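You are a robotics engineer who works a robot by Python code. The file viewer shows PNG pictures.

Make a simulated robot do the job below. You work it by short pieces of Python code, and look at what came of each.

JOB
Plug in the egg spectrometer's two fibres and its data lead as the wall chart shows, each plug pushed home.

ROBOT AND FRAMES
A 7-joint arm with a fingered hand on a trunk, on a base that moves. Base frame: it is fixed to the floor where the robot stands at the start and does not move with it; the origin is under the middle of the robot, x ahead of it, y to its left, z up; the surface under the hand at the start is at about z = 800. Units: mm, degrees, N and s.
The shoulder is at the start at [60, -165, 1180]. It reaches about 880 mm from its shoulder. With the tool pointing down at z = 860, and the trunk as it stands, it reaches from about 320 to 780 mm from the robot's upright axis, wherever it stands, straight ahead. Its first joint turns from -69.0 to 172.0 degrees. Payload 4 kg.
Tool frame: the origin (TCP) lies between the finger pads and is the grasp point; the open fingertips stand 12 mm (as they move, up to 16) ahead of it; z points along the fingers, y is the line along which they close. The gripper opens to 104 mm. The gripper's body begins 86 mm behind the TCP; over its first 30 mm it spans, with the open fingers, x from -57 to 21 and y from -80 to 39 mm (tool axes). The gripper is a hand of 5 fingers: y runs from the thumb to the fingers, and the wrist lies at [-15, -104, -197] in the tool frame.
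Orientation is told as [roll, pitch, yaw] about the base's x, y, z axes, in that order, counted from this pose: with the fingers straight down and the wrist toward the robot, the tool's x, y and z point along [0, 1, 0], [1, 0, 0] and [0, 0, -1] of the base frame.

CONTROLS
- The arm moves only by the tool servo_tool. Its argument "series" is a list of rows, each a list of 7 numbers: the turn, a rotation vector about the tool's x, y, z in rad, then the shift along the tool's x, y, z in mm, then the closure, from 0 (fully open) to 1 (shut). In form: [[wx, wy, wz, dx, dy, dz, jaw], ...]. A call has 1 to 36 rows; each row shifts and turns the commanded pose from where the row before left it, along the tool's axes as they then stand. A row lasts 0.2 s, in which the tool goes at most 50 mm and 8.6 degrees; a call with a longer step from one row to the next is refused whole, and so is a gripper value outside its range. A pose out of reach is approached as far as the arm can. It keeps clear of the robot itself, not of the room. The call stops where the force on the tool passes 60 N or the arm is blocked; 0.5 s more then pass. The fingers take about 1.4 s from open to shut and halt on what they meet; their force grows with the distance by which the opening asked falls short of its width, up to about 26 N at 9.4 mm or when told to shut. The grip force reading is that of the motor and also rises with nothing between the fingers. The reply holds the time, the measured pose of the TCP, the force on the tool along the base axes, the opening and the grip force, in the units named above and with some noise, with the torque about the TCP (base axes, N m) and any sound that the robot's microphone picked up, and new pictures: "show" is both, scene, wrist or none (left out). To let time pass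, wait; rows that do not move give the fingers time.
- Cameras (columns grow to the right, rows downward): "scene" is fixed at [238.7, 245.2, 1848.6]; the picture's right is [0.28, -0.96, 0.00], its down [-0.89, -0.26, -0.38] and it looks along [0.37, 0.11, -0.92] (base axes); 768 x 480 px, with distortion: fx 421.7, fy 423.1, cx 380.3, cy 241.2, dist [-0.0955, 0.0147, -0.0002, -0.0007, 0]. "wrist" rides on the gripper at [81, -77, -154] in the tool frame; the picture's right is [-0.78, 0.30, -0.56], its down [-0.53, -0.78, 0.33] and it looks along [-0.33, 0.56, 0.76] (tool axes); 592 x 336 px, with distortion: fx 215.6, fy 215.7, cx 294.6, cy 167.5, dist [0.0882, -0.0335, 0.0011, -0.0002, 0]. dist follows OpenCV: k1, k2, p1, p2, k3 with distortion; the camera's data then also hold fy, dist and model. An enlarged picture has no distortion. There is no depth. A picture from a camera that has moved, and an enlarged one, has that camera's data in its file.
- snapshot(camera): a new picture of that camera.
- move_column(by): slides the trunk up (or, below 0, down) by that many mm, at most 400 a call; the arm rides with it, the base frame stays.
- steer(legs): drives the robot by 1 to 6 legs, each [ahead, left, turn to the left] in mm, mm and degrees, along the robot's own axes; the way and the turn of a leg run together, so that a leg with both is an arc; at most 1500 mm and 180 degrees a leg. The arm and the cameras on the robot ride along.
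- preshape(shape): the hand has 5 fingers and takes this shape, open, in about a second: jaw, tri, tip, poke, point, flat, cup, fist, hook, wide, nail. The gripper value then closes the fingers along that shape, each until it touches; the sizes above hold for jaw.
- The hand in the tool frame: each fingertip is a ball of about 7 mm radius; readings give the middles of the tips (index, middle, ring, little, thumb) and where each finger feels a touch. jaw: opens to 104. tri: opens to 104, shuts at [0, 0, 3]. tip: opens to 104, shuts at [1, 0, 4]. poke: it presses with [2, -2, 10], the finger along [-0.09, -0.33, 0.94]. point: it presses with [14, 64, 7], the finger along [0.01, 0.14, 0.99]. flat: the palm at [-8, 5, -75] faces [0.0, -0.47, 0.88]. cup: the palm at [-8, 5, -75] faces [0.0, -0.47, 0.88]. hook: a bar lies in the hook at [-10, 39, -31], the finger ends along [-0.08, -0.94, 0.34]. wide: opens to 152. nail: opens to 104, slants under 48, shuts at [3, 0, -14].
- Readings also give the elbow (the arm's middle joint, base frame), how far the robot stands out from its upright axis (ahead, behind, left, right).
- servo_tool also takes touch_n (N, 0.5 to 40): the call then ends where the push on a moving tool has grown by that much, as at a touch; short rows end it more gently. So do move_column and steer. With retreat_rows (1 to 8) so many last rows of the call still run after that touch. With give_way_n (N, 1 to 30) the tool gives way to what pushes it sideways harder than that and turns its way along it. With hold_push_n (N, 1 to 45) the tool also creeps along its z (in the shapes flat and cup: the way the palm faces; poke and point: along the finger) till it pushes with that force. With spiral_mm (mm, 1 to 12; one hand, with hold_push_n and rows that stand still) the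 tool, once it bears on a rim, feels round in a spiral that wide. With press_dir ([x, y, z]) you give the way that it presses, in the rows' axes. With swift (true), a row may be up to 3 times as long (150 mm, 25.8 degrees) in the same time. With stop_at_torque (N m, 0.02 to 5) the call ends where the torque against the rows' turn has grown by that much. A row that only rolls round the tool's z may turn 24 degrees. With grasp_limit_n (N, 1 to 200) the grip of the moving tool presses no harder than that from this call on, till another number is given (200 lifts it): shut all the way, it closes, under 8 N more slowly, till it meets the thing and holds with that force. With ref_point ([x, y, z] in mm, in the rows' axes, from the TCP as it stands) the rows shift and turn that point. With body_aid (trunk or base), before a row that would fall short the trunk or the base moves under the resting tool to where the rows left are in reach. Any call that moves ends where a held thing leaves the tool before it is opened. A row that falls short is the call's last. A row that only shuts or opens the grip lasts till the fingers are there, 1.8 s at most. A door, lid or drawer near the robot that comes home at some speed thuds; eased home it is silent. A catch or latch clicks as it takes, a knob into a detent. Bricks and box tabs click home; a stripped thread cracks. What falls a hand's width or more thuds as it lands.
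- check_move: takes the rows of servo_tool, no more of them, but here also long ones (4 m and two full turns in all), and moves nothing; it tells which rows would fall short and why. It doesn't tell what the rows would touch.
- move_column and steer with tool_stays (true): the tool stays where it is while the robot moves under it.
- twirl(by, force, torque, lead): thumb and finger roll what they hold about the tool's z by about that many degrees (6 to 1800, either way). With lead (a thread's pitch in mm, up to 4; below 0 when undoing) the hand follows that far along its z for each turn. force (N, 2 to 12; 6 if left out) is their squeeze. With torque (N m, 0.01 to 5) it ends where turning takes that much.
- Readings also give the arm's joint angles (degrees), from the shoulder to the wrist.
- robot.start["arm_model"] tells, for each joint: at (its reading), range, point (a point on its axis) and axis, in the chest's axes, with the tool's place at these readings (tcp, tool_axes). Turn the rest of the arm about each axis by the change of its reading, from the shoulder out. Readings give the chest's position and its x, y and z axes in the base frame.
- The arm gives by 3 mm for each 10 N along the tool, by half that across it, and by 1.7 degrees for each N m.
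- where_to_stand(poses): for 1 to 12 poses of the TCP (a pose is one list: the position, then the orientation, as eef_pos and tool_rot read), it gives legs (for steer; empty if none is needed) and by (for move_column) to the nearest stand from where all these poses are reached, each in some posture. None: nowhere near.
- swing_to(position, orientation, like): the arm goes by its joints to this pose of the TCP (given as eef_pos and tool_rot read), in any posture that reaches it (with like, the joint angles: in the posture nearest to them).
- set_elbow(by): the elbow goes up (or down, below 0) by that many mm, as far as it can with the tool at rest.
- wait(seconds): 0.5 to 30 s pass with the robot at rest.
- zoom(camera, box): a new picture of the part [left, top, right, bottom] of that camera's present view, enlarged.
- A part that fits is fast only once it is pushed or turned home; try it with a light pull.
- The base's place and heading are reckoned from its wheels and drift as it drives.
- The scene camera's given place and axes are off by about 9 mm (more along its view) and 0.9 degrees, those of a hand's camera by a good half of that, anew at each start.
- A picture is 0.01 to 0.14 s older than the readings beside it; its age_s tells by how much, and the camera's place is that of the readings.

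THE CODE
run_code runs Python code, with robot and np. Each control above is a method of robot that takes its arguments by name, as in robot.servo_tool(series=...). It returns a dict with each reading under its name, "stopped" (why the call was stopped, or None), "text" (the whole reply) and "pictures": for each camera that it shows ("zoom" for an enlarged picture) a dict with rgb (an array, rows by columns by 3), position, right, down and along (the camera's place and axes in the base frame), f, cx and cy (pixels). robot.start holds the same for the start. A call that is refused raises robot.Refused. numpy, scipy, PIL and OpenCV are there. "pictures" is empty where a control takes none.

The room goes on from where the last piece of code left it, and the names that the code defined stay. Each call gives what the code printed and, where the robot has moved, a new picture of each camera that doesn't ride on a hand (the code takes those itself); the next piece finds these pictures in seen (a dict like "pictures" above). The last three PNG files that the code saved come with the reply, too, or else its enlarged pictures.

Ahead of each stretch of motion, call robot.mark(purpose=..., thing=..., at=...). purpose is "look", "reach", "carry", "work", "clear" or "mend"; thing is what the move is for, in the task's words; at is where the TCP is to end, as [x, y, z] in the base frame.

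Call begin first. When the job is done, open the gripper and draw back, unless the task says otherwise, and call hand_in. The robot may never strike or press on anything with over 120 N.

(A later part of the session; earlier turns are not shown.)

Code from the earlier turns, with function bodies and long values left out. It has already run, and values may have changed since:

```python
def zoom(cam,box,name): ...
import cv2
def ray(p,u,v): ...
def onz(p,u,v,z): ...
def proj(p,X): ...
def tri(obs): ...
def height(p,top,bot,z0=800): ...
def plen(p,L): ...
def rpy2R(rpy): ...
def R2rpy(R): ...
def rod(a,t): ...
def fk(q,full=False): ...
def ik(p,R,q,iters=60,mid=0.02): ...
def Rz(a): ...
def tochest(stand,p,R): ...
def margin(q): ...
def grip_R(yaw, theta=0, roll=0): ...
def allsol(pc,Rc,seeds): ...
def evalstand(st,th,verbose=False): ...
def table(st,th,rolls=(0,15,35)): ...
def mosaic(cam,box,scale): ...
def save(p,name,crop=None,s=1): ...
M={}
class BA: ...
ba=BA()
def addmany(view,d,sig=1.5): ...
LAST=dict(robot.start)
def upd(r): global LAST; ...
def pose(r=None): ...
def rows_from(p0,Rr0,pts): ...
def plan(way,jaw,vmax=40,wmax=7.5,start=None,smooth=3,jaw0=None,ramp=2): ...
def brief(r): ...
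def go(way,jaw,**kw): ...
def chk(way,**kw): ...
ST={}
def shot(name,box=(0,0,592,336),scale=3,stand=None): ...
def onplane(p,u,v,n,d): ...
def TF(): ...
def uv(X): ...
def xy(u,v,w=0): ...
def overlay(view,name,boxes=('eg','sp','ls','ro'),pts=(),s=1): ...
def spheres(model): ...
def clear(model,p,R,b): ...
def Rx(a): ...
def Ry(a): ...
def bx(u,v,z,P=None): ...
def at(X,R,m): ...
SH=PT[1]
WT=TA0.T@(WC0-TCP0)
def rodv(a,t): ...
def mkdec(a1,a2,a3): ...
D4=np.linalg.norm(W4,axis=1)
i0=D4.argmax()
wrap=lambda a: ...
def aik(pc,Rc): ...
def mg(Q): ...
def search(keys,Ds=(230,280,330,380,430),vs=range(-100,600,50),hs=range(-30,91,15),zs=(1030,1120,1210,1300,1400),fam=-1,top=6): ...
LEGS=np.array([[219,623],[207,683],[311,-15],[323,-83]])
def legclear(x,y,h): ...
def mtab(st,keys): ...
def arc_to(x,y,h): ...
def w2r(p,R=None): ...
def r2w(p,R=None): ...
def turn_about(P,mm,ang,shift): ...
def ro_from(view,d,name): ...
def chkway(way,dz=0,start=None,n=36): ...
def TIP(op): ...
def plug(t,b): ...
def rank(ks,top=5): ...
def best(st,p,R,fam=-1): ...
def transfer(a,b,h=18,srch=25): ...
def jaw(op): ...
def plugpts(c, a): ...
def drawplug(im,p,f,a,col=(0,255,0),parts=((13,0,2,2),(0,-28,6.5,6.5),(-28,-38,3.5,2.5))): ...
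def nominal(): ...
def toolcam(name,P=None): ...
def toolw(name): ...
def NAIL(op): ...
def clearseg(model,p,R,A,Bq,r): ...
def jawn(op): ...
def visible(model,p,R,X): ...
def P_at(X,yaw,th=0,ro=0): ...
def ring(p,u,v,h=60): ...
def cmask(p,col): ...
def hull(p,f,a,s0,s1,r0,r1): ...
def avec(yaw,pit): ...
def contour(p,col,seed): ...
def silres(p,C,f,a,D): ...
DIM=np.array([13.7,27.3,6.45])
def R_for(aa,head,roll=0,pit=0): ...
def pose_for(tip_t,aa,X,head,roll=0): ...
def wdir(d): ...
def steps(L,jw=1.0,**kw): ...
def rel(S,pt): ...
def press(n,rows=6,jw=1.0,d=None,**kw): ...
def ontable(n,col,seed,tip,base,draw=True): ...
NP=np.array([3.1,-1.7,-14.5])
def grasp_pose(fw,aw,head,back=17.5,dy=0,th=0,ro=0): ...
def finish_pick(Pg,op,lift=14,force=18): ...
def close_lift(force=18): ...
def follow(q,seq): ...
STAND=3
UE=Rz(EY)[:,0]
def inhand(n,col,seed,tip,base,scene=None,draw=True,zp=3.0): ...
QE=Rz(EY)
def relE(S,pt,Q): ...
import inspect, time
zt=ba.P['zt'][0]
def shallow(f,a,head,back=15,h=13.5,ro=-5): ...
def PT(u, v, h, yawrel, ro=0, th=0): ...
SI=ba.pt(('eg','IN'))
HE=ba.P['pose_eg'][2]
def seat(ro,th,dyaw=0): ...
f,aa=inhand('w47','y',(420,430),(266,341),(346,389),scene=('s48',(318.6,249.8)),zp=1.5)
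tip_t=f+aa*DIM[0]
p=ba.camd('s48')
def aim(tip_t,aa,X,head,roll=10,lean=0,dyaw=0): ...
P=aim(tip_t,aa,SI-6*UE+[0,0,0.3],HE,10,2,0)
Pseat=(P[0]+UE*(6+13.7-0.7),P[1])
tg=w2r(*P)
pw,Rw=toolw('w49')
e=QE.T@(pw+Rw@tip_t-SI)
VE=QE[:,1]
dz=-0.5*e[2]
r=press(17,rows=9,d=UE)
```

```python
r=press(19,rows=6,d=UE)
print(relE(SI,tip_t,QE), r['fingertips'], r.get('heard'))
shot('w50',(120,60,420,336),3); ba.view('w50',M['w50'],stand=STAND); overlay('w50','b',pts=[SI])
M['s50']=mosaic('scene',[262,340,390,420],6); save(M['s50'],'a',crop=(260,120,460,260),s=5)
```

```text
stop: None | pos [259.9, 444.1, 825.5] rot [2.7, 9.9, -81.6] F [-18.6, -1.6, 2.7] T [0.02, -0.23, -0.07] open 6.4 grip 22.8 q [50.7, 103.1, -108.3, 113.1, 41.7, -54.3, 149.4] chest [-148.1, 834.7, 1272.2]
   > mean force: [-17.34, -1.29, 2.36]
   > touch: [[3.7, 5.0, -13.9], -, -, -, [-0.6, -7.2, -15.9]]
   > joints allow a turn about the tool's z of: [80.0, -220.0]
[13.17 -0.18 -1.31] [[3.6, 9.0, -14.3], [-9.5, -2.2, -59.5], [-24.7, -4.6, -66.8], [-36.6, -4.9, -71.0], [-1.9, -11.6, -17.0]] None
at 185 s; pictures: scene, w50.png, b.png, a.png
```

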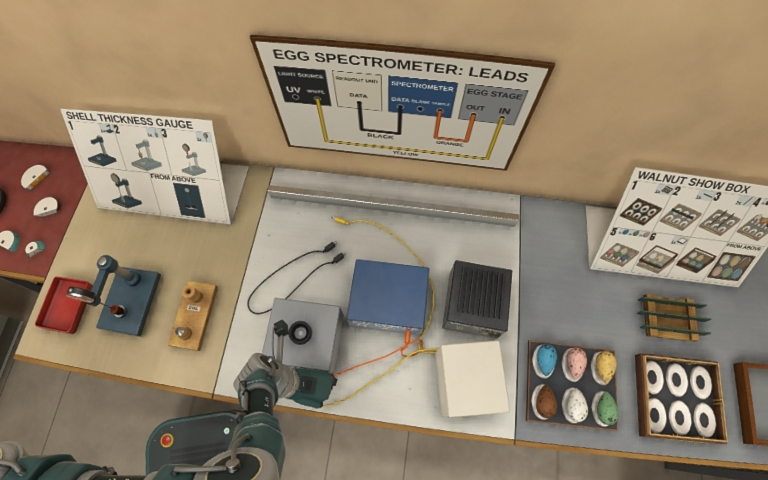

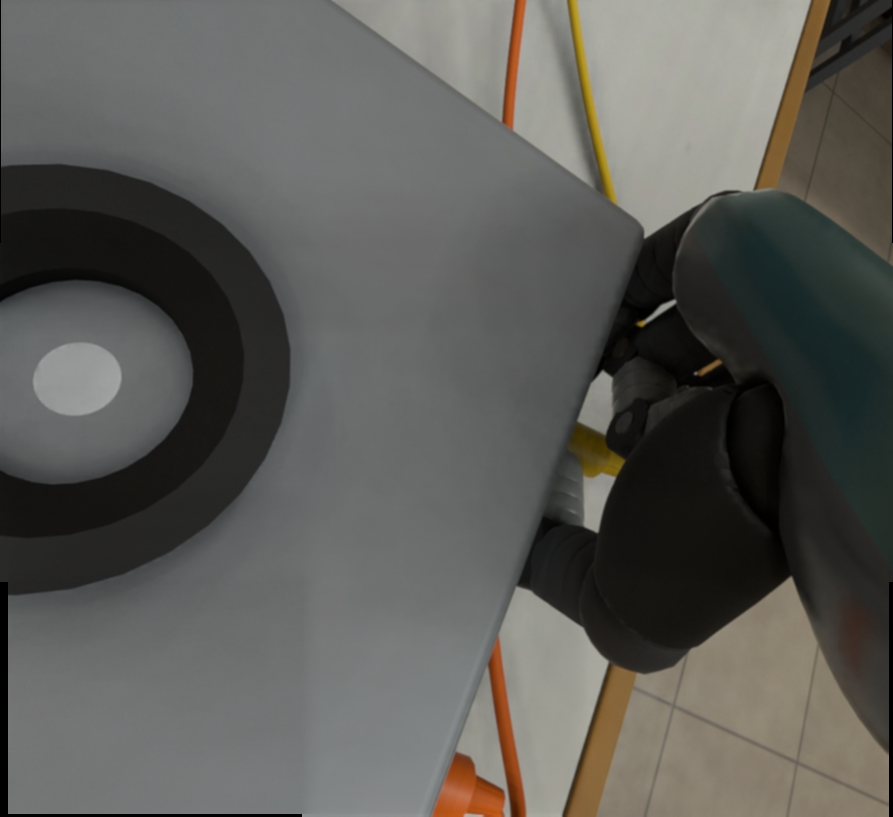

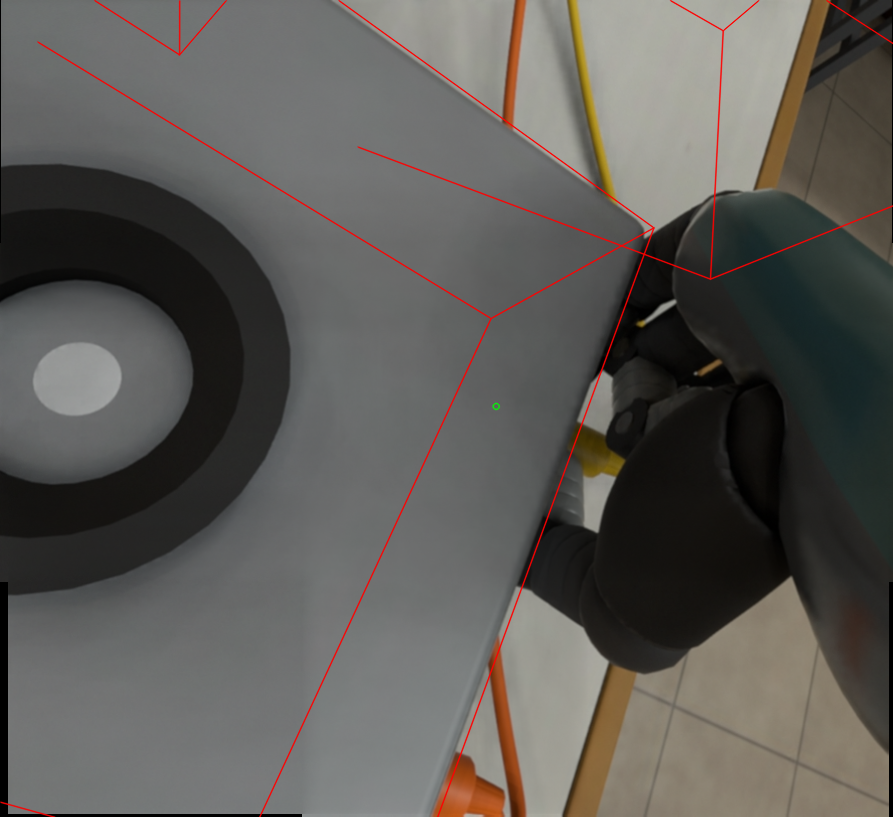

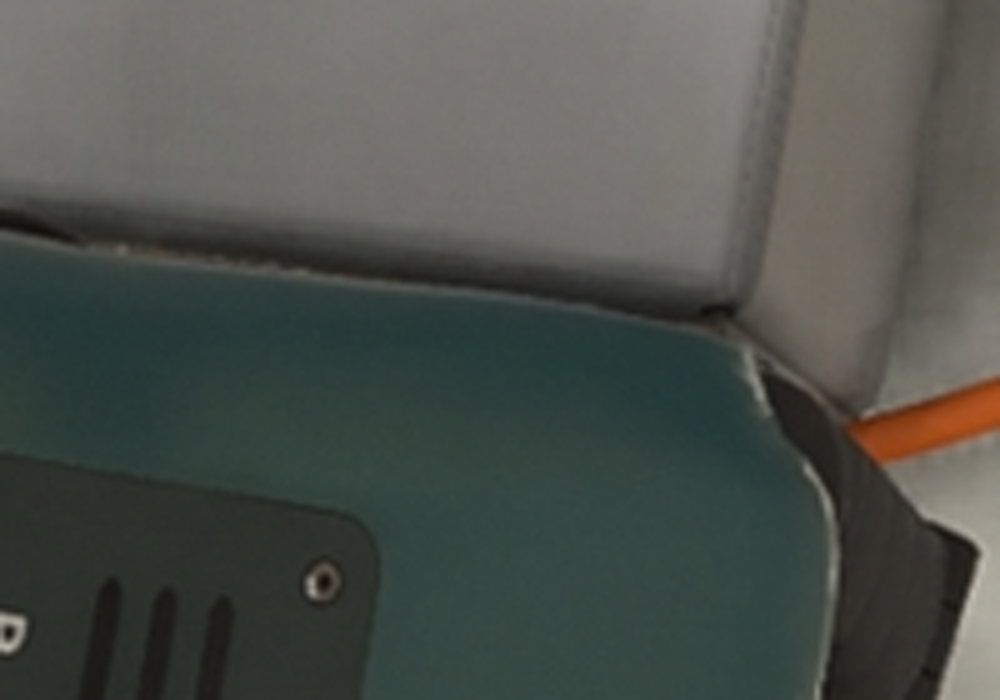

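```python
def relieve(n,dyaw,shift,d,nrows=4,still=4,pitch=0,**kw):
    p,R=pose(); w=R.T@wdir(np.radians(dyaw)*np.array([0,0,1.])+np.radians(pitch)*np.cross([0,0,1.],d))/nrows; s=R.T@wdir(shift)/nrows
    rows=[[*map(float,w),*map(float,s),1.0]]*nrows+[[0,0,0,0,0,0,1.0]]*still
    r=upd(robot.servo_tool(series=rows,hold_push_n=n,press_dir=[float(v) for v in R.T@wdir(d)],ref_point=[1.0,-1.7,-15.0],**kw)); brief(r); print(r['fingertips']); return r
r=relieve(18,-6,VE*0.8+[0,0,1.2],UE)
print(relE(SI,tip_t,QE),r.get('heard'))
```

```text
stop: None | pos [263.2, 444.4, 828.5] rot [2.5, 9.8, -87.3] F [-18.7, -0.7, 0.5] T [-0.01, -0.26, -0.04] open 6.3 grip 22.8 q [51.2, 102.4, -107.4, 112.4, 45.9, -56.7, 151.5] chest [-147.7, 834.9, 1272.2]
   > mean force: [-16.44, -0.51, 0.88]
   > touch: [[3.0, 4.2, -14.0], -, -, -, [-2.1, -7.0, -16.2]]
   > joints allow a turn about the tool's z of: [80.0, -80.0]
[[3.6, 9.0, -14.3], [-9.5, -2.2, -59.5], [-24.7, -4.6, -66.8], [-36.6, -4.9, -71.0], [-2.4, -11.7, -15.6]]
[16.33 -3.55  1.58] None
at 187 s; pictures: scene
```

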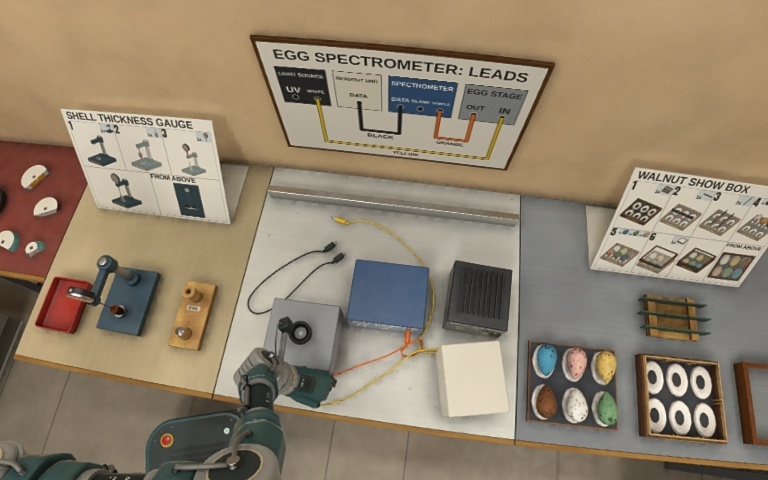

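```python
SO=ba.pt(('eg','OUT'))
for n,S in(('w38',SO),('w39',SO),('w40',SO),('w50',SI)):
    P=r2w(np.array(ST[n]['eef_pos']),rpy2R(ST[n]['tool_rot'])); ft=np.array(ST[n]['fingertips']); mid=(ft[0]+ft[4])/2
    print(n,QE.T@(P[0]+P[1]@mid-S))
ft=np.array(LAST['fingertips']); print('now',relE(SI,(ft[0]+ft[4])/2,QE))
shot('w51',(230,130,400,280),6); ba.view('w51',M['w51'],stand=STAND)
pw,Rw=toolw('w51'); print(QE.T@(pw+Rw@((ft[0]+ft[4])/2)-SI), clear(NAIL(6),pw,Rw,'eg'))
p=ba.camd('w51'); im=p['rgb'].copy(); drawplug(im,p,SI-0.7*UE,UE,parts=((0,-DIM[1],DIM[2],DIM[2]),(-DIM[1],-DIM[1]-9.5,3.6,2.6)))
for a_,b_ in [('tFL','tFR')]:
    cv2.line(im,tuple(proj(p,ba.pt(('eg',a_))*0.4+0.6*ba.pt(('eg',b_))).astype(int)),tuple(proj(p,ba.pt(('eg',b_))).astype(int)),(255,0,0),1)
save(im,'b')
```

```text
w38 [-28.96  -1.43   4.39]
w39 [-19.54  -1.93   3.58]
w40 [-13.41   0.1    4.36]
w50 [-18.73  -1.18   0.63]
now [-15.71  -1.2    2.95]
[-18.    -1.25   1.75] (0.5, 4)
at 187 s; pictures: w51.png, b.png
```

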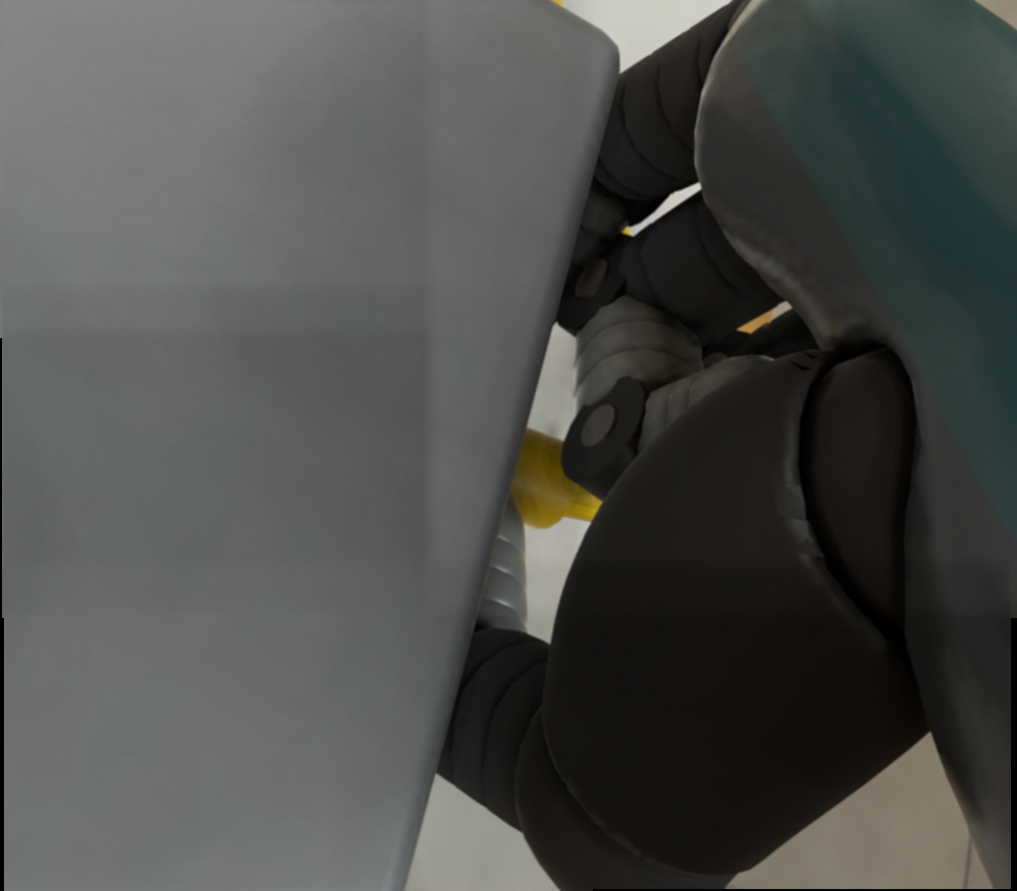

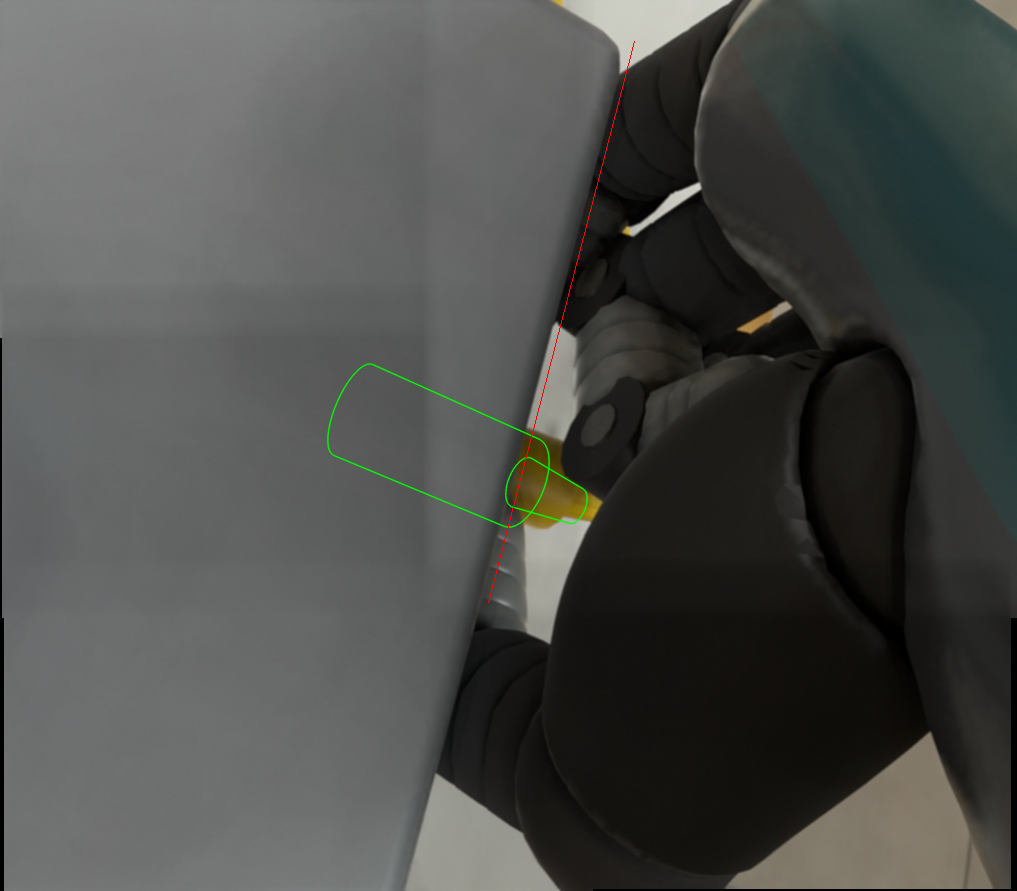

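```python
r=relieve(20,0,VE*2.2+[0,0,0.3],UE,nrows=2,still=5)
ft=np.array(LAST['fingertips']); print('now',relE(SI,(ft[0]+ft[4])/2,QE),r.get('heard'),QE.T@r['ft_force'])
shot('w52',(230,130,400,280),6); ba.view('w52',M['w52'],stand=STAND)
def seatview(n,S,ax,out='b'):
    p=ba.camd(n); im=p['rgb'].copy(); drawplug(im,p,S-0.7*ax,ax,parts=((0,-DIM[1],DIM[2],DIM[2]),(-DIM[1],-DIM[1]-9.5,3.6,2.6)))
    s=np.cross([0,0,1.],ax); top=np.r_[S[:2],zt+87]
    cv2.line(im,tuple(proj(p,top-40*s).astype(int)),tuple(proj(p,top+40*s).astype(int)),(255,0,0),1); save(im,out)
seatview('w52',SI,UE)
```

```text
stop: None | pos [267.6, 447.2, 827.3] rot [2.5, 9.9, -87.4] F [-18.2, -2.3, 0.4] T [0.06, -0.26, -0.12] open 6.2 grip 23.0 q [51.4, 101.8, -106.7, 112.0, 46.6, -57.4, 151.0] chest [-147.9, 834.4, 1272.2]
   > mean force: [-15.48, -2.33, 1.07]
   > touch: [[2.8, 5.5, -13.8], -, -, -, [-2.1, -6.2, -16.0]]
   > joints allow a turn about the tool's z of: [70.0, -80.0]
   > heard: snap
[[3.6, 9.0, -14.3], [-9.5, -2.2, -59.5], [-24.7, -4.6, -66.8], [-36.6, -4.9, -71.0], [-3.0, -10.6, -16.1]]
now [-11.3    0.29   1.88] snap [-18.34   0.57   0.4 ]
at 189 s; pictures: scene, w52.png, b.png
```

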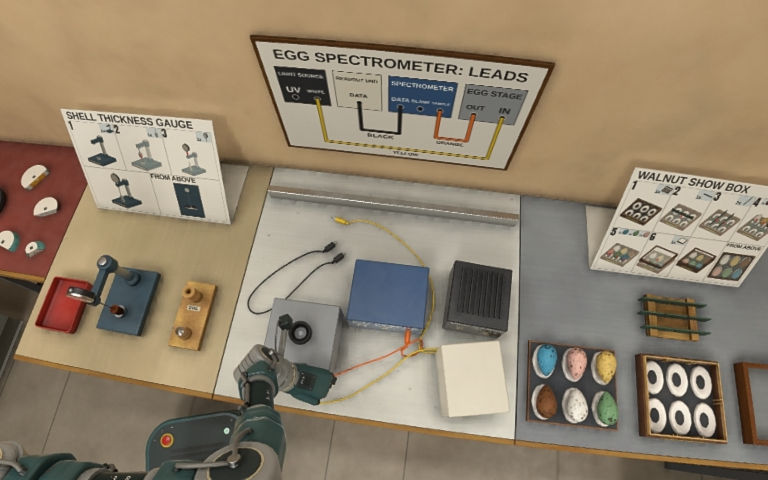

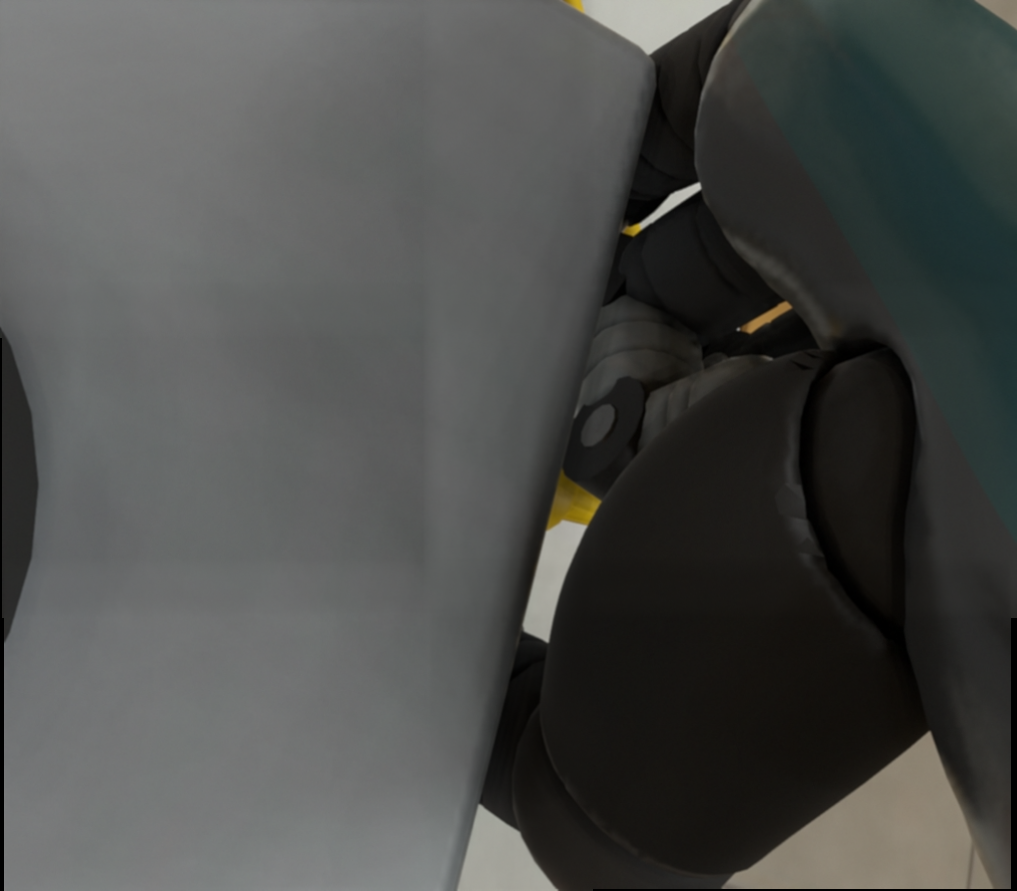

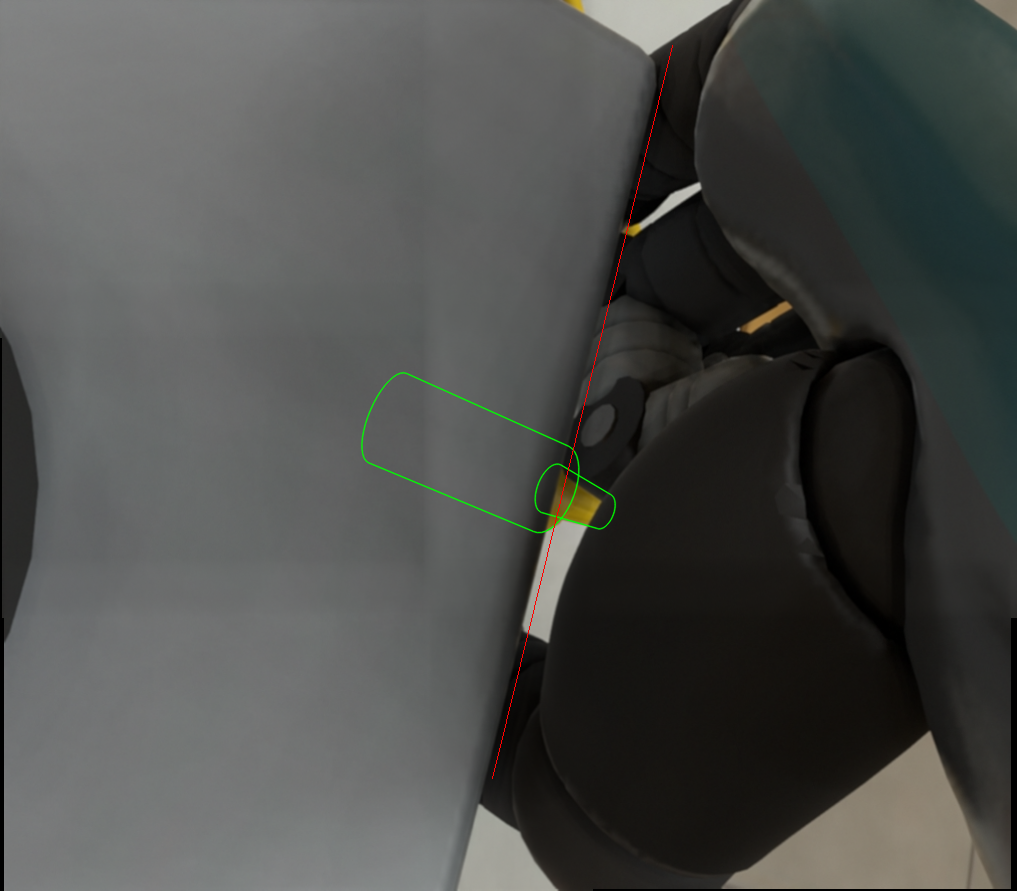

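```python
def unload(d,mm,dyaw=0,shift=(0,0,0),nrows=3):
    p,R=pose(); w=R.T@wdir(np.radians(dyaw)*np.array([0,0,1.]))/nrows; s=R.T@wdir(-d*mm+np.array(shift,float))/nrows
    r=upd(robot.servo_tool(series=[[*map(float,w),*map(float,s),1.0]]*nrows+[[0,0,0,0,0,0,1.0]]*2,ref_point=[1.0,-1.7,-15.0])); brief(r); print(r['fingertips']); return r
r=unload(UE,12,dyaw=4,shift=-VE*0.8,nrows=4)
Fm=np.array(r['mean force'])@UE; print('pull',Fm)
if Fm<2:
    r=unload(UE,(3-Fm)/1.6,nrows=1); print('pull',np.array(r['mean force'])@UE)
```

```text
stop: None | pos [265.2, 446.9, 828.6] rot [2.9, 10.0, -83.3] F [-1.0, -1.2, -0.8] T [0.02, -0.03, -0.05] open 6.0 grip 22.9 q [50.4, 103.2, -107.2, 113.6, 42.9, -55.3, 150.3] chest [-145.5, 834.9, 1273.0]
   > mean force: [-1.59, -1.92, -0.56]
   > touch: [[3.3, 4.7, -14.6], -, -, -, [0.0, -7.2, -15.2]]
   > joints allow a turn about the tool's z of: [80.0, -220.0]
[[3.6, 9.0, -14.3], [-9.5, -2.2, -59.5], [-24.7, -4.6, -66.8], [-36.6, -4.9, -71.0], [-0.1, -12.0, -16.4]]
pull -1.8703779254343518
stop: None | pos [264.7, 447.4, 828.9] rot [2.9, 10.0, -83.3] F [3.3, -1.9, -1.8] T [0.05, 0.05, -0.03] open 6.0 grip 23.3 q [50.3, 103.4, -107.2, 113.9, 42.8, -55.3, 150.4] chest [-143.8, 834.6, 1271.9]
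   > mean force: [2.37, -1.52, -0.83]
   > touch: [[2.7, 5.5, -14.4], -, -, -, [-0.3, -7.0, -14.7]]
   > joints allow a turn about the tool's z of: [80.0, -80.0]
[[3.6, 9.0, -14.3], [-9.5, -2.2, -59.5], [-24.7, -4.6, -66.8], [-36.6, -4.9, -71.0], [-0.1, -12.0, -16.4]]
pull 2.1034961403525516
at 191 s; pictures: scene
```

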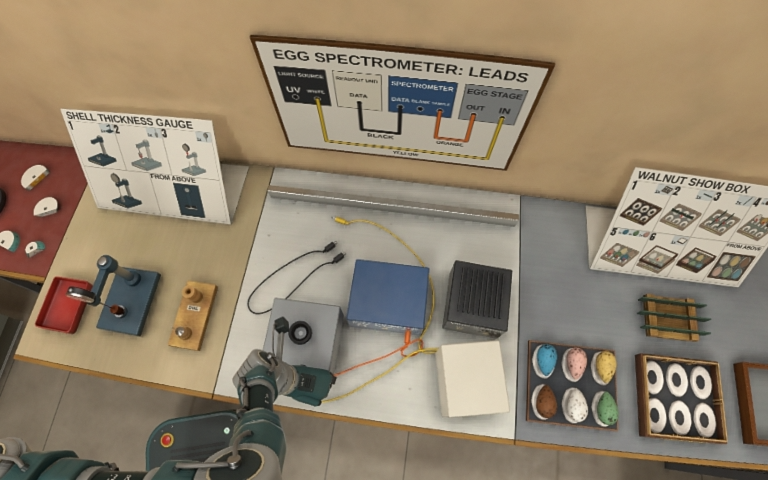

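```python
print(LAST['robot x, y, heading'],LAST['chest position'])
SD=ba.pt(('sp','DATA')); print(uv(SD))
keys={'k1 pick':PT(211.6,94.7,7,-44),'k1 hover':PT(205,85,60,-44),'k2 pick':PT(182.6,66,7,-44),'over':PT(60,-10,135,-15),'DATA pre':PT(-55,-32,39,0),'DATA':PT(-15,-32,39,0),'RDATA ret':PT(-240,-120,36,0),'RDATA park':PT(-205,-315,36,11),'y1':PT(272,72,7,80),'WHITE':PT(0,-331,39,-3.5,10)}
for k,P in keys.items():
    P=w2r(*P); out=[]
    for z in(1060,1120,1160,1200,1240,1270,1320):
        m,q=best((-147.3,840.9,27.2,z),*P); out.append(round(m))
    m,q=best((-147.3,840.9,27.2,1200),*P); print(k,out,None if q is None else q.round())
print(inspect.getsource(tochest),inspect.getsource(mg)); print([ (j['range']) for j in robot.start['arm_model']['joints']] if 'joints' in robot.start['arm_model'] else robot.start['arm_model'])
```

```text
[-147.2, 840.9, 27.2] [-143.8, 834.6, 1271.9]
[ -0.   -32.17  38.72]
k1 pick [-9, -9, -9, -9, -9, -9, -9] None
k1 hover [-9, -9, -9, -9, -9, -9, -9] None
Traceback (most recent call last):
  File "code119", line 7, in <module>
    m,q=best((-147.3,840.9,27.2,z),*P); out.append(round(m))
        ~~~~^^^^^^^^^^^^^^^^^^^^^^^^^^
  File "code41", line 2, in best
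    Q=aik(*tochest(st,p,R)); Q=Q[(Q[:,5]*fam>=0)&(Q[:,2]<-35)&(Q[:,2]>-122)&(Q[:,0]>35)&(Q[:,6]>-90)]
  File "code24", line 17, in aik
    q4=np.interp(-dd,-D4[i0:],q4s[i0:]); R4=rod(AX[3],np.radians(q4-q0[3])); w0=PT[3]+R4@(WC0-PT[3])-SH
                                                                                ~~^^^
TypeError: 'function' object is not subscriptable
at 191 s; pictures: none, as the robot has not moved
```

```python
TP=PT
PT=np.array(robot.start['arm_model']['point'],float)
q=np.array(LAST['joint angles']); pc,Rc=fk(q); print(np.array(LAST['chest position'])+np.array(LAST['chest axes']).T@pc, LAST['eef_pos'])
for k,P in keys.items():
    P=w2r(*P); out=[]
    for z in(1060,1120,1160,1200,1240,1270,1320):
        m,q=best((-145,835,27.2,z),*P); out.append(round(m))
    m,q=best((-145,835,27.2,1200),*P); print(k,out,None if q is None else q.round())
```

```text
[263.09 446.75 828.78] [264.7, 447.4, 828.9]
k1 pick [-9, -9, -9, -9, -9, -9, -9] None
k1 hover [-9, -9, -9, -9, -9, -9, -9] None
k2 pick [15, 11, -9, -9, -9, -9, -9] None
over [-9, -9, -9, 20, 26, 31, 38] [ 36.  89. -49.  82.  58. -95. 118.]
DATA pre [32, 36, 39, 44, 42, 38, -9] [ 42. 103. -86. 100.  53. -62. 128.]
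DATA [37, 41, 45, 49, 33, -9, 40] [ 48.  98. -86.  93.  54. -66. 123.]
RDATA ret [7, 16, 21, 27, 25, 13, -9] [  40.  120. -112.  103.   37.  -34.  140.]
RDATA park [30, 31, 28, 25, 23, 19, -9] [ 125.  122. -121.   43.   58.  -44.   34.]
y1 [47, 42, 36, 27, -9, -9, -9] [  72.   57. -116.   29.  131.  -26.  -12.]
WHITE [-9, -9, -9, -9, -9, -9, -9] None
at 191 s; pictures: none, as the robot has not moved
```

```python
print(D4[i0],D4[-1],SH,WT, LEGS)
def best2(st,P):
    Q=aik(*tochest(st,*P)); Q=Q[(Q[:,5]<0)&(Q[:,2]<-20)&(Q[:,2]>-135)&(Q[:,6]>-90)&(Q[:,0]>20)]
    if not len(Q): return -9,None
    i=mg(Q).argmax(); return mg(Q)[i],Q[i]
for hd in(-44,-30,-15,0):
    P=w2r(*TP(211.6,94.7,7,hd)); print(hd,[round(best2((-145,835,27.2,z),P)[0]) for z in(1000,1060,1120,1160,1200,1240,1270)], np.linalg.norm(tochest((-145,835,27.2,1120),*P)[0]+tochest((-145,835,27.2,1120),*P)[1]@WT-SH).round())
print(legclear(-147,841,27.2))
for x,y,h in[(-100,841,27),(-80,850,27),(-60,880,20),(-100,800,15),(-90,760,10),(-80,700,10),(-105,575,10),(-100,640,10)]:
    print((x,y,h),'leg',round(legclear(x,y,h)))
    for k,P in keys.items():
        P=w2r(*P); print('    ',k,[round(best2((x,y-6,h,z),P)[0]) for z in(1060,1120,1160,1200,1240,1270,1320)])
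```

```text
661.1489774326229 242.75048271801174 [  58.3 -165.2    0. ] [ -14.96 -104.43 -197.16] [[219 623]
 [207 683]
 [311 -15]
 [323 -83]]
-44 [-9, -9, -9, -9, -9, -9, -9] 679.0
-30 [16, 21, 22, -9, -9, -9, -9] 654.0
-15 [20, 25, 30, 34, 27, -9, -9] 627.0
0 [24, 30, 34, 38, 42, 35, 25] 602.0
72.06179861695156
(-100, 841, 27) leg 33
     k1 pick [15, 20, 23, 19, -9, -9, -9]
     k1 hover [10, 16, 18, 22, 26, 15, -9]
     k2 pick [15, 21, 24, 28, 23, -9, -9]
     over [14, 21, 23, 27, 29, 32, 37]
     DATA pre [26, 30, 34, 37, 37, 32, -9]
     DATA [32, 36, 39, 43, 41, 36, -9]
     RDATA ret [5, 15, 19, 24, 20, 14, -9]
     RDATA park [26, 28, 25, 22, 21, 20, 13]
     y1 [64, 60, 56, 51, 44, 36, 12]
     WHITE [-9, -9, -9, -9, -9, -9, -9]
(-80, 850, 27) leg 25
     k1 pick [15, 19, 23, 26, 23, -9, -9]
     k1 hover [9, 16, 18, 22, 25, 28, 10]
     k2 pick [13, 20, 24, 28, 31, 27, -9]
     over [21, 25, 27, 32, 34, 35, -9]
     DATA pre [22, 27, 31, 35, 36, 31, 22]
     DATA [29, 32, 36, 40, 39, 36, -9]
     RDATA ret [4, 14, 18, 22, 16, 5, -9]
     RDATA park [25, 26, 23, 22, 20, 20, -9]
     y1 [65, 65, 62, 57, 50, 44, 29]
     WHITE [-9, -9, -9, -9, -9, -9, -9]
(-60, 880, 20) leg 23
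     k1 pick [15, 21, 23, 26, 25, -9, -9]
     k1 hover [11, 16, 20, 22, 25, 28, 14]
     k2 pick [16, 20, 24, 28, 31, 28, -9]
     over [13, 20, 21, 26, 28, -9, 36]
     DATA pre [27, 31, 33, 37, 39, 36, -9]
     DATA [33, 36, 38, 42, 44, 39, 36]
     RDATA ret [7, 16, 22, 26, 23, 17, -9]
     RDATA park [30, 31, 28, 25, 24, 21, -9]
     y1 [68, 65, 61, 56, 49, 43, 27]
     WHITE [-9, -9, -9, -9, -9, -9, -9]
(-100, 800, 15) leg 17
     k1 pick [14, 17, -9, -9, -9, -9, -9]
     k1 hover [10, 15, 17, 15, -9, -9, -9]
     k2 pick [15, 19, 22, 18, -9, -9, -9]
     over [6, 12, 16, 19, 23, 27, 31]
     DATA pre [26, 28, 31, 34, 22, 38, 36]
     DATA [21, 25, -9, 35, 39, 41, 42]
     RDATA ret [12, 19, 24, 28, 31, 26, 17]
     RDATA park [28, 33, 38, 43, 48, 44, 44]
     y1 [61, 57, 53, 48, 40, 32, -9]
     WHITE [-9, -9, -9, -9, -9, -9, -9]
(-90, 760, 10) leg 19
     k1 pick [12, 10, -9, -9, -9, -9, -9]
     k1 hover [10, 13, 15, -9, -9, -9, -9]
     k2 pick [14, 17, 20, 17, -9, -9, -9]
     over [10, 13, 16, 19, 21, 25, 29]
     DATA pre [-9, 19, 25, 30, 34, 33, 35]
     DATA [14, 20, 24, 29, 34, 36, 37]
     RDATA ret [11, 14, 17, 21, 25, 26, 16]
     RDATA park [29, 33, 37, 42, 48, 52, 26]
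     y1 [62, 60, 56, 51, 44, 36, 12]
     WHITE [40, 37, 32, 25, -9, -9, -9]
(-80, 700, 10) leg 20
     k1 pick [11, 14, -9, -9, -9, -9, -9]
     k1 hover [8, 13, 14, 16, -9, -9, -9]
     k2 pick [13, 17, 18, 20, -9, -9, -9]
     over [8, 14, 16, 17, 20, 22, 23]
     DATA pre [9, 14, 20, 25, 26, 26, 28]
     DATA [11, 17, 22, 26, 27, 28, 29]
     RDATA ret [1, 4, 7, 11, 16, 18, -9]
     RDATA park [25, 29, 33, 39, 44, 43, -9]
     y1 [59, 64, 62, 57, 51, 45, 30]
     WHITE [36, 44, 49, 53, 48, 42, 29]
(-105, 575, 10) leg 66
     k1 pick [-9, -9, -9, -9, -9, -9, -9]
     k1 hover [-9, -9, -9, -9, -9, -9, -9]
     k2 pick [-9, -9, -9, -9, -9, -9, -9]
     over [12, 15, 16, 16, 16, 15, 16]
     DATA pre [14, 14, 13, 14, 15, 16, 18]
     DATA [15, 18, 18, 17, 18, 19, 21]
     RDATA ret [-9, -9, -9, 3, 9, 13, 10]
     RDATA park [20, 23, 25, 29, 33, 37, 13]
     y1 [53, 51, 49, 44, 36, 27, -9]
     WHITE [28, 36, 39, 45, 48, 51, 55]
(-100, 640, 10) leg 50
     k1 pick [-9, -9, -9, -9, -9, -9, -9]
     k1 hover [-9, -9, -9, -9, -9, -9, -9]
     k2 pick [10, 13, -9, -9, -9, -9, -9]
     over [11, 14, 16, 19, 20, 19, 20]
     DATA pre [13, 15, 20, 20, 21, 21, 24]
     DATA [15, 19, 20, 22, 23, 23, 26]
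     RDATA ret [-9, -9, 2, 7, 12, 15, 11]
     RDATA park [27, 31, 35, 39, 43, 43, -9]
     y1 [59, 59, 55, 50, 42, 35, -9]
     WHITE [33, 39, 44, 49, 52, 52, 42]
at 191 s; pictures: none, as the robot has not moved
```

```python
mW=np.array([-11.3,83,-13.])
def pushpose(u,v,h,yaw): R=rpy2R([0,0,yaw])@Rx(58); return at(xy(u,v,h),R,mW)
print(Rx(58).round(2))
keys2={'k1':[TP(211.6,94.7,7,-38),TP(205,85,60,-38)],'k2':[TP(182.6,66,7,-40)],'DATA':[TP(-55,-32,39,0),TP(-15,-32,39,0),TP(60,-10,135,-10)],'RD':[TP(-205,-315,36,11),TP(-230,-320,36,11)],
 'push':[pushpose(-87,-375,35,-70),pushpose(-128,-192,35,-81),pushpose(-87,-375,150,-70)],'y1':[TP(272,72,7,80)],'WH':[TP(0,-331,39,-3.5,10),TP(-45,-328,39,-3.5,10)]}
res=[]
ZS=(1100,1160,1220,1280)
t0=time.time()
for h in(0,7,14,21):
  for y in(660,700,740,780):
    xs=[x for x in range(-140,-30,10) if legclear(x,y,h)>=22]
    if not xs: continue
    x=max(xs); row={}
    for k,Ps_ in keys2.items():
        ms=[min(best2((x+2,y-6,h,z),w2r(*P))[0] for P in Ps_) for z in ZS]; row[k]=(round(max(ms)),ZS[int(np.argmax(ms))])
    print((x,y,h),round(legclear(x,y,h)),min(v[0] for v in row.values()),row)
print(time.time()-t0)
```

```text
[[ 1.    0.    0.  ]
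 [ 0.    0.53 -0.85]
 [ 0.    0.85  0.53]]
(-80, 660, 0) 27 -9 {'k1': (-9, 1100), 'k2': (13, 1100), 'DATA': (23, 1280), 'RD': (42, 1220), 'push': (-9, 1100), 'y1': (50, 1100), 'WH': (50, 1220)}
(-80, 700, 0) 27 -9 {'k1': (-9, 1100), 'k2': (15, 1100), 'DATA': (24, 1280), 'RD': (48, 1220), 'push': (-9, 1100), 'y1': (54, 1100), 'WH': (47, 1160)}
(-80, 740, 0) 27 -9 {'k1': (-9, 1100), 'k2': (19, 1160), 'DATA': (25, 1280), 'RD': (49, 1220), 'push': (-9, 1100), 'y1': (57, 1100), 'WH': (44, 1100)}
(-80, 780, 0) 27 -9 {'k1': (-9, 1100), 'k2': (21, 1160), 'DATA': (28, 1280), 'RD': (51, 1220), 'push': (-9, 1100), 'y1': (55, 1100), 'WH': (26, 1100)}
(-80, 660, 7) 28 -9 {'k1': (11, 1100), 'k2': (18, 1160), 'DATA': (21, 1280), 'RD': (41, 1280), 'push': (-9, 1100), 'y1': (60, 1100), 'WH': (51, 1280)}
(-80, 700, 7) 23 -9 {'k1': (13, 1100), 'k2': (20, 1160), 'DATA': (24, 1280), 'RD': (44, 1280), 'push': (-9, 1100), 'y1': (63, 1100), 'WH': (50, 1220)}
(-90, 740, 7) 28 -9 {'k1': (13, 1100), 'k2': (20, 1160), 'DATA': (27, 1280), 'RD': (44, 1220), 'push': (-9, 1100), 'y1': (61, 1100), 'WH': (43, 1100)}
(-90, 780, 7) 23 -9 {'k1': (14, 1100), 'k2': (21, 1160), 'DATA': (27, 1280), 'RD': (46, 1220), 'push': (-9, 1100), 'y1': (58, 1100), 'WH': (27, 1100)}
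(-90, 660, 14) 31 -9 {'k1': (13, 1160), 'k2': (22, 1220), 'DATA': (22, 1280), 'RD': (36, 1220), 'push': (-9, 1100), 'y1': (63, 1160), 'WH': (51, 1280)}
(-100, 700, 14) 31 -9 {'k1': (13, 1100), 'k2': (20, 1160), 'DATA': (25, 1280), 'RD': (39, 1220), 'push': (-9, 1100), 'y1': (63, 1100), 'WH': (46, 1220)}
(-100, 740, 14) 24 -9 {'k1': (15, 1160), 'k2': (21, 1160), 'DATA': (25, 1280), 'RD': (41, 1220), 'push': (-9, 1100), 'y1': (63, 1100), 'WH': (44, 1100)}
(-110, 780, 14) 27 -9 {'k1': (14, 1100), 'k2': (22, 1160), 'DATA': (28, 1280), 'RD': (44, 1220), 'push': (-9, 1100), 'y1': (57, 1100), 'WH': (16, 1100)}
(-100, 660, 21) 25 -9 {'k1': (16, 1160), 'k2': (23, 1220), 'DATA': (22, 1280), 'RD': (32, 1220), 'push': (-9, 1100), 'y1': (66, 1160), 'WH': (53, 1220)}
(-110, 700, 21) 28 -9 {'k1': (17, 1160), 'k2': (24, 1220), 'DATA': (24, 1280), 'RD': (35, 1220), 'push': (-9, 1100), 'y1': (63, 1100), 'WH': (51, 1160)}
(-120, 740, 21) 28 -9 {'k1': (13, 1100), 'k2': (22, 1160), 'DATA': (26, 1280), 'RD': (39, 1220), 'push': (-9, 1100), 'y1': (61, 1100), 'WH': (38, 1100)}
(-120, 780, 21) 27 -9 {'k1': (14, 1100), 'k2': (23, 1160), 'DATA': (28, 1280), 'RD': (41, 1220), 'push': (-9, 1100), 'y1': (58, 1100), 'WH': (-9, 1100)}
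0.4465317726135254
at 191 s; pictures: none, as the robot has not moved
```

```python
def best3(st,P):
    Q=aik(*tochest(st,*P))
    if not len(Q): return -9,None
    i=mg(Q).argmax(); return round(mg(Q)[i]),Q[i].round()
for st in[(-108,694,21),(-88,654,14),(-78,654,7),(-78,600,7),(-103,569,10)]:
    print(st,round(legclear(st[0]-2,st[1]+6,st[2])))
    for nm,P in [('wide start',pushpose(-87,-375,35,-70)),('wide end',pushpose(-128,-192,35,-81)),('nail start',TP(-87,-368,35,101,0,20)),('nail end',TP(-128,-192,35,90,0,20))]:
        P=w2r(*P); d=[np.linalg.norm(tochest((*st,1160),*P)[0]+tochest((*st,1160),*P)[1]@WT-SH).round()]
        print('   ',nm,d,[round(best2((*st,z),P)[0]) for z in(1040,1100,1160,1220,1280)],best3((*st,1160),P))
```

```text
(-108, 694, 21) 28
    wide start [np.float64(713.0)] [-9, -9, -9, -9, -9] (-9, None)
    wide end [np.float64(527.0)] [27, 31, 35, 39, 32] (36, array([ 116.,   42.,  111.,   81., -123.,  -78.,   -7.]))
    nail start [np.float64(727.0)] [-9, -9, -9, -9, -9] (-9, None)
    nail end [np.float64(531.0)] [21, 23, 24, 17, 13] (36, array([ 13., 111., -89.,  80.,  38.,  47.,  79.]))
(-88, 654, 14) 31
    wide start [np.float64(668.0)] [-9, -9, -9, -9, -9] (-9, None)
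    wide end [np.float64(484.0)] [30, 35, 39, 43, 41] (39, array([ 66., 108., -86.,  93., 118., -76.,  73.]))
    nail start [np.float64(680.0)] [-9, -9, -9, -9, -9] (-9, None)
    nail end [np.float64(485.0)] [24, 27, 29, 15, 5] (36, array([ 36., 111., -91.,  93.,   7.,  32.,  99.]))
(-78, 654, 7) 28
    wide start [np.float64(664.0)] [-9, 6, -9, -9, -9] (-9, None)
    wide end [np.float64(481.0)] [33, 37, 43, 47, 15] (43, array([  22.,  104.,  -49.,   94.,  -55.,   70., -109.]))
    nail start [np.float64(674.0)] [18, -9, -9, -9, -9] (-9, None)
    nail end [np.float64(480.0)] [32, 34, 30, 14, -9] (41, array([ 50., 106., -92.,  94., -20.,  31., 120.]))
(-78, 600, 7) 34
    wide start [np.float64(622.0)] [9, 15, 23, 29, 29] (25, array([ 100.,   39.,  122.,   46., -124.,  -90.,    0.]))
    wide end [np.float64(443.0)] [34, 40, 41, 44, 49] (41, array([  17.,  105.,  -43.,  103.,  -57.,   65., -100.]))
    nail start [np.float64(629.0)] [26, 20, 22, 29, -9] (41, array([ 61.,  83., -95.,  43., -21.,  67., 109.]))
    nail end [np.float64(437.0)] [31, 34, 35, 19, -9] (40, array([ 38., 107., -83., 104., -18.,  21., 121.]))
(-103, 569, 10) 66
    wide start [np.float64(614.0)] [8, 17, 24, 31, 35] (26, array([ 101.,   37.,  121.,   51., -123.,  -89.,    1.]))
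    wide end [np.float64(438.0)] [36, 39, 40, 43, -9] (40, array([ 12., 106., -39., 104., -56.,  62., -97.]))
    nail start [np.float64(616.0)] [31, 17, 9, 15, 18] (48, array([ 61.,  86., -95.,  50., -21.,  62., 112.]))
    nail end [np.float64(426.0)] [31, 33, 37, 20, -9] (37, array([ 15., 109., -66., 107.,  10.,  16., 100.]))
at 191 s; pictures: none, as the robot has not moved
```

```python
DZ=155
Ph=TP(203,86,52,-30)
pw,Rw=r2w(*pose()); c=uv(pw+Rw@NP); print(c)
wayw=[TP(c[0]-12,c[1],c[2]+30,-1,ro=9),TP(c[0]-10,c[1],125,0,ro=5),TP(40,70,190,-10),(Ph[0]+[0,0,DZ],Ph[1])]
way=[w2r(*P) for P in wayw]
rows,pts=plan(way,0,vmax=42)
for b in('eg','sp'): print(b,[clear(NAIL(26),*r2w(q[0],q[1]),b)[0] for q in pts])
chk(way,vmax=42)
chkway([w2r(*P) for P in wayw]+[(w2r(*P)[0]+[0,0,DZ],w2r(*P)[1]) for P in(TP(203,86,15,-30),TP(213,96,7,-30),TP(205,90,60,-30),TP(150,30,135,-20),TP(-40,-40,135,0),TP(-65,-34,60,0),TP(-55,-32,39,0),TP(-15,-32,39,0))])
for P in(Ph,TP(213,96,7,-30),TP(150,30,135,-20),TP(-40,-40,135,0)): print(best2((-145,835,27.2,1271-DZ),w2r(*P)))
```

```text
[-131.37   60.66   42.03]
eg [3.8, 12.0, 22.8, 41.6, 56.3, 70.0, 82.5, 93.6, 111.9, 136.0, 161.8, 178.5, 187.7]
sp [123.2, 131.1, 131.9, 111.2, 93.0, 86.7, 94.1, 104.3, 112.3, 118.3, 124.0, 130.7, 135.5]
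13 rows: every row is in reach
fingertips at the last pose, as now bent (base frame): [[587.0, 516.0, 1007.0], [578.0, 531.0, 1052.0], [564.0, 538.0, 1059.0], [553.0, 544.0, 1064.0], [590.0, 537.0, 1009.0]]
dz 0 rows->way [0, 1, 2, 3, 4, 5, 6, 7, 8, 9, 10, 11] 
     every row is in reach
(np.float64(21.68518868062705), array([  93.3 ,   49.49, -125.31,   35.71,   86.96,  -93.03,  122.92]))
(np.float64(21.590857420197104), array([  84.57,   42.78, -124.93,   23.59,   91.5 ,  -89.11,  119.83]))
(np.float64(16.22017863951031), array([ 113.83,   68.91, -126.68,   61.63,   71.3 ,  -98.78,  116.59]))
(np.float64(31.522658089898925), array([ 55.93, 115.18, -69.87, 104.06,  64.09, -83.48, 104.63]))
at 191 s; pictures: scene
```

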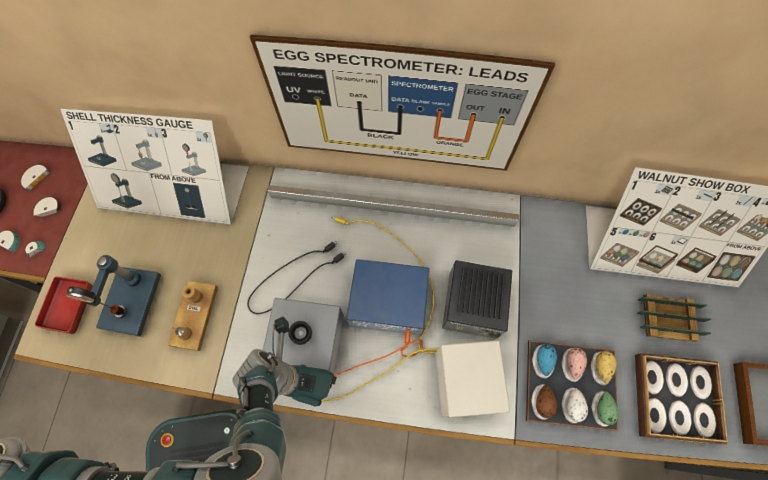

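```python
robot.mark(purpose='clear',thing='yellow fibre',at=[float(v) for v in way[1][0]])
r=upd(robot.servo_tool(series=[[0,0,0,0,0,0,jawn(26)]])); brief(r)
robot.mark(purpose='reach',thing='black data lead',at=[float(v) for v in w2r(*Ph)[0]])
r=go(way,jawn(34),vmax=42,jaw0=jawn(26))
if not r['stopped']:
    r=upd(robot.move_column(by=-DZ)); brief(r); print(r['elbow'])
shot('w53',(200,100,400,280),6); ba.view('w53',M['w53'],stand=STAND)
M['s53']=mosaic('scene',[240,180,520,430],4); save(M['s53'],'s53'); ba.view('s53',M['s53'])
```

```text
stop: None | pos [262.6, 446.5, 828.0] rot [2.9, 10.0, -83.3] F [-0.2, -0.4, -1.0] T [-0.01, 0.0, -0.02] open 27.5 grip 0.2 q [50.2, 103.3, -107.4, 113.9, 42.5, -55.3, 150.7] chest [-143.9, 835.5, 1271.0]
   > mean force: [1.14, -0.75, -0.25]
   > joints allow a turn about the tool's z of: [80.0, -80.0]
stop: None | pos [588.7, 527.6, 994.1] rot [0.0, 0.1, -110.2] F [0.0, -1.0, 0.0] T [-0.01, -0.03, 0.02] open 33.3 grip 0.0 q [76.1, 52.9, -75.3, 38.6, 50.1, -105.0, 119.3] chest [-141.7, 835.9, 1269.4]
   > joints allow a turn about the tool's z of: [10.0, -180.0]
   rows 13 err [-0.65  1.5   0.02] [ 0.09 -0.03  0.37]
stop: None | pos [588.1, 527.2, 840.0] rot [-0.1, 0.1, -110.5] F [-0.3, 0.1, 0.1] T [-0.01, 0.0, 0.0] open 33.3 grip 0.0 q [76.1, 52.8, -75.2, 38.4, 50.1, -104.9, 119.2] chest [-143.9, 837.4, 1115.6]
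[293.9, 587.6, 1068.3]
at 199 s; pictures: scene, w53.png, s53.png
```

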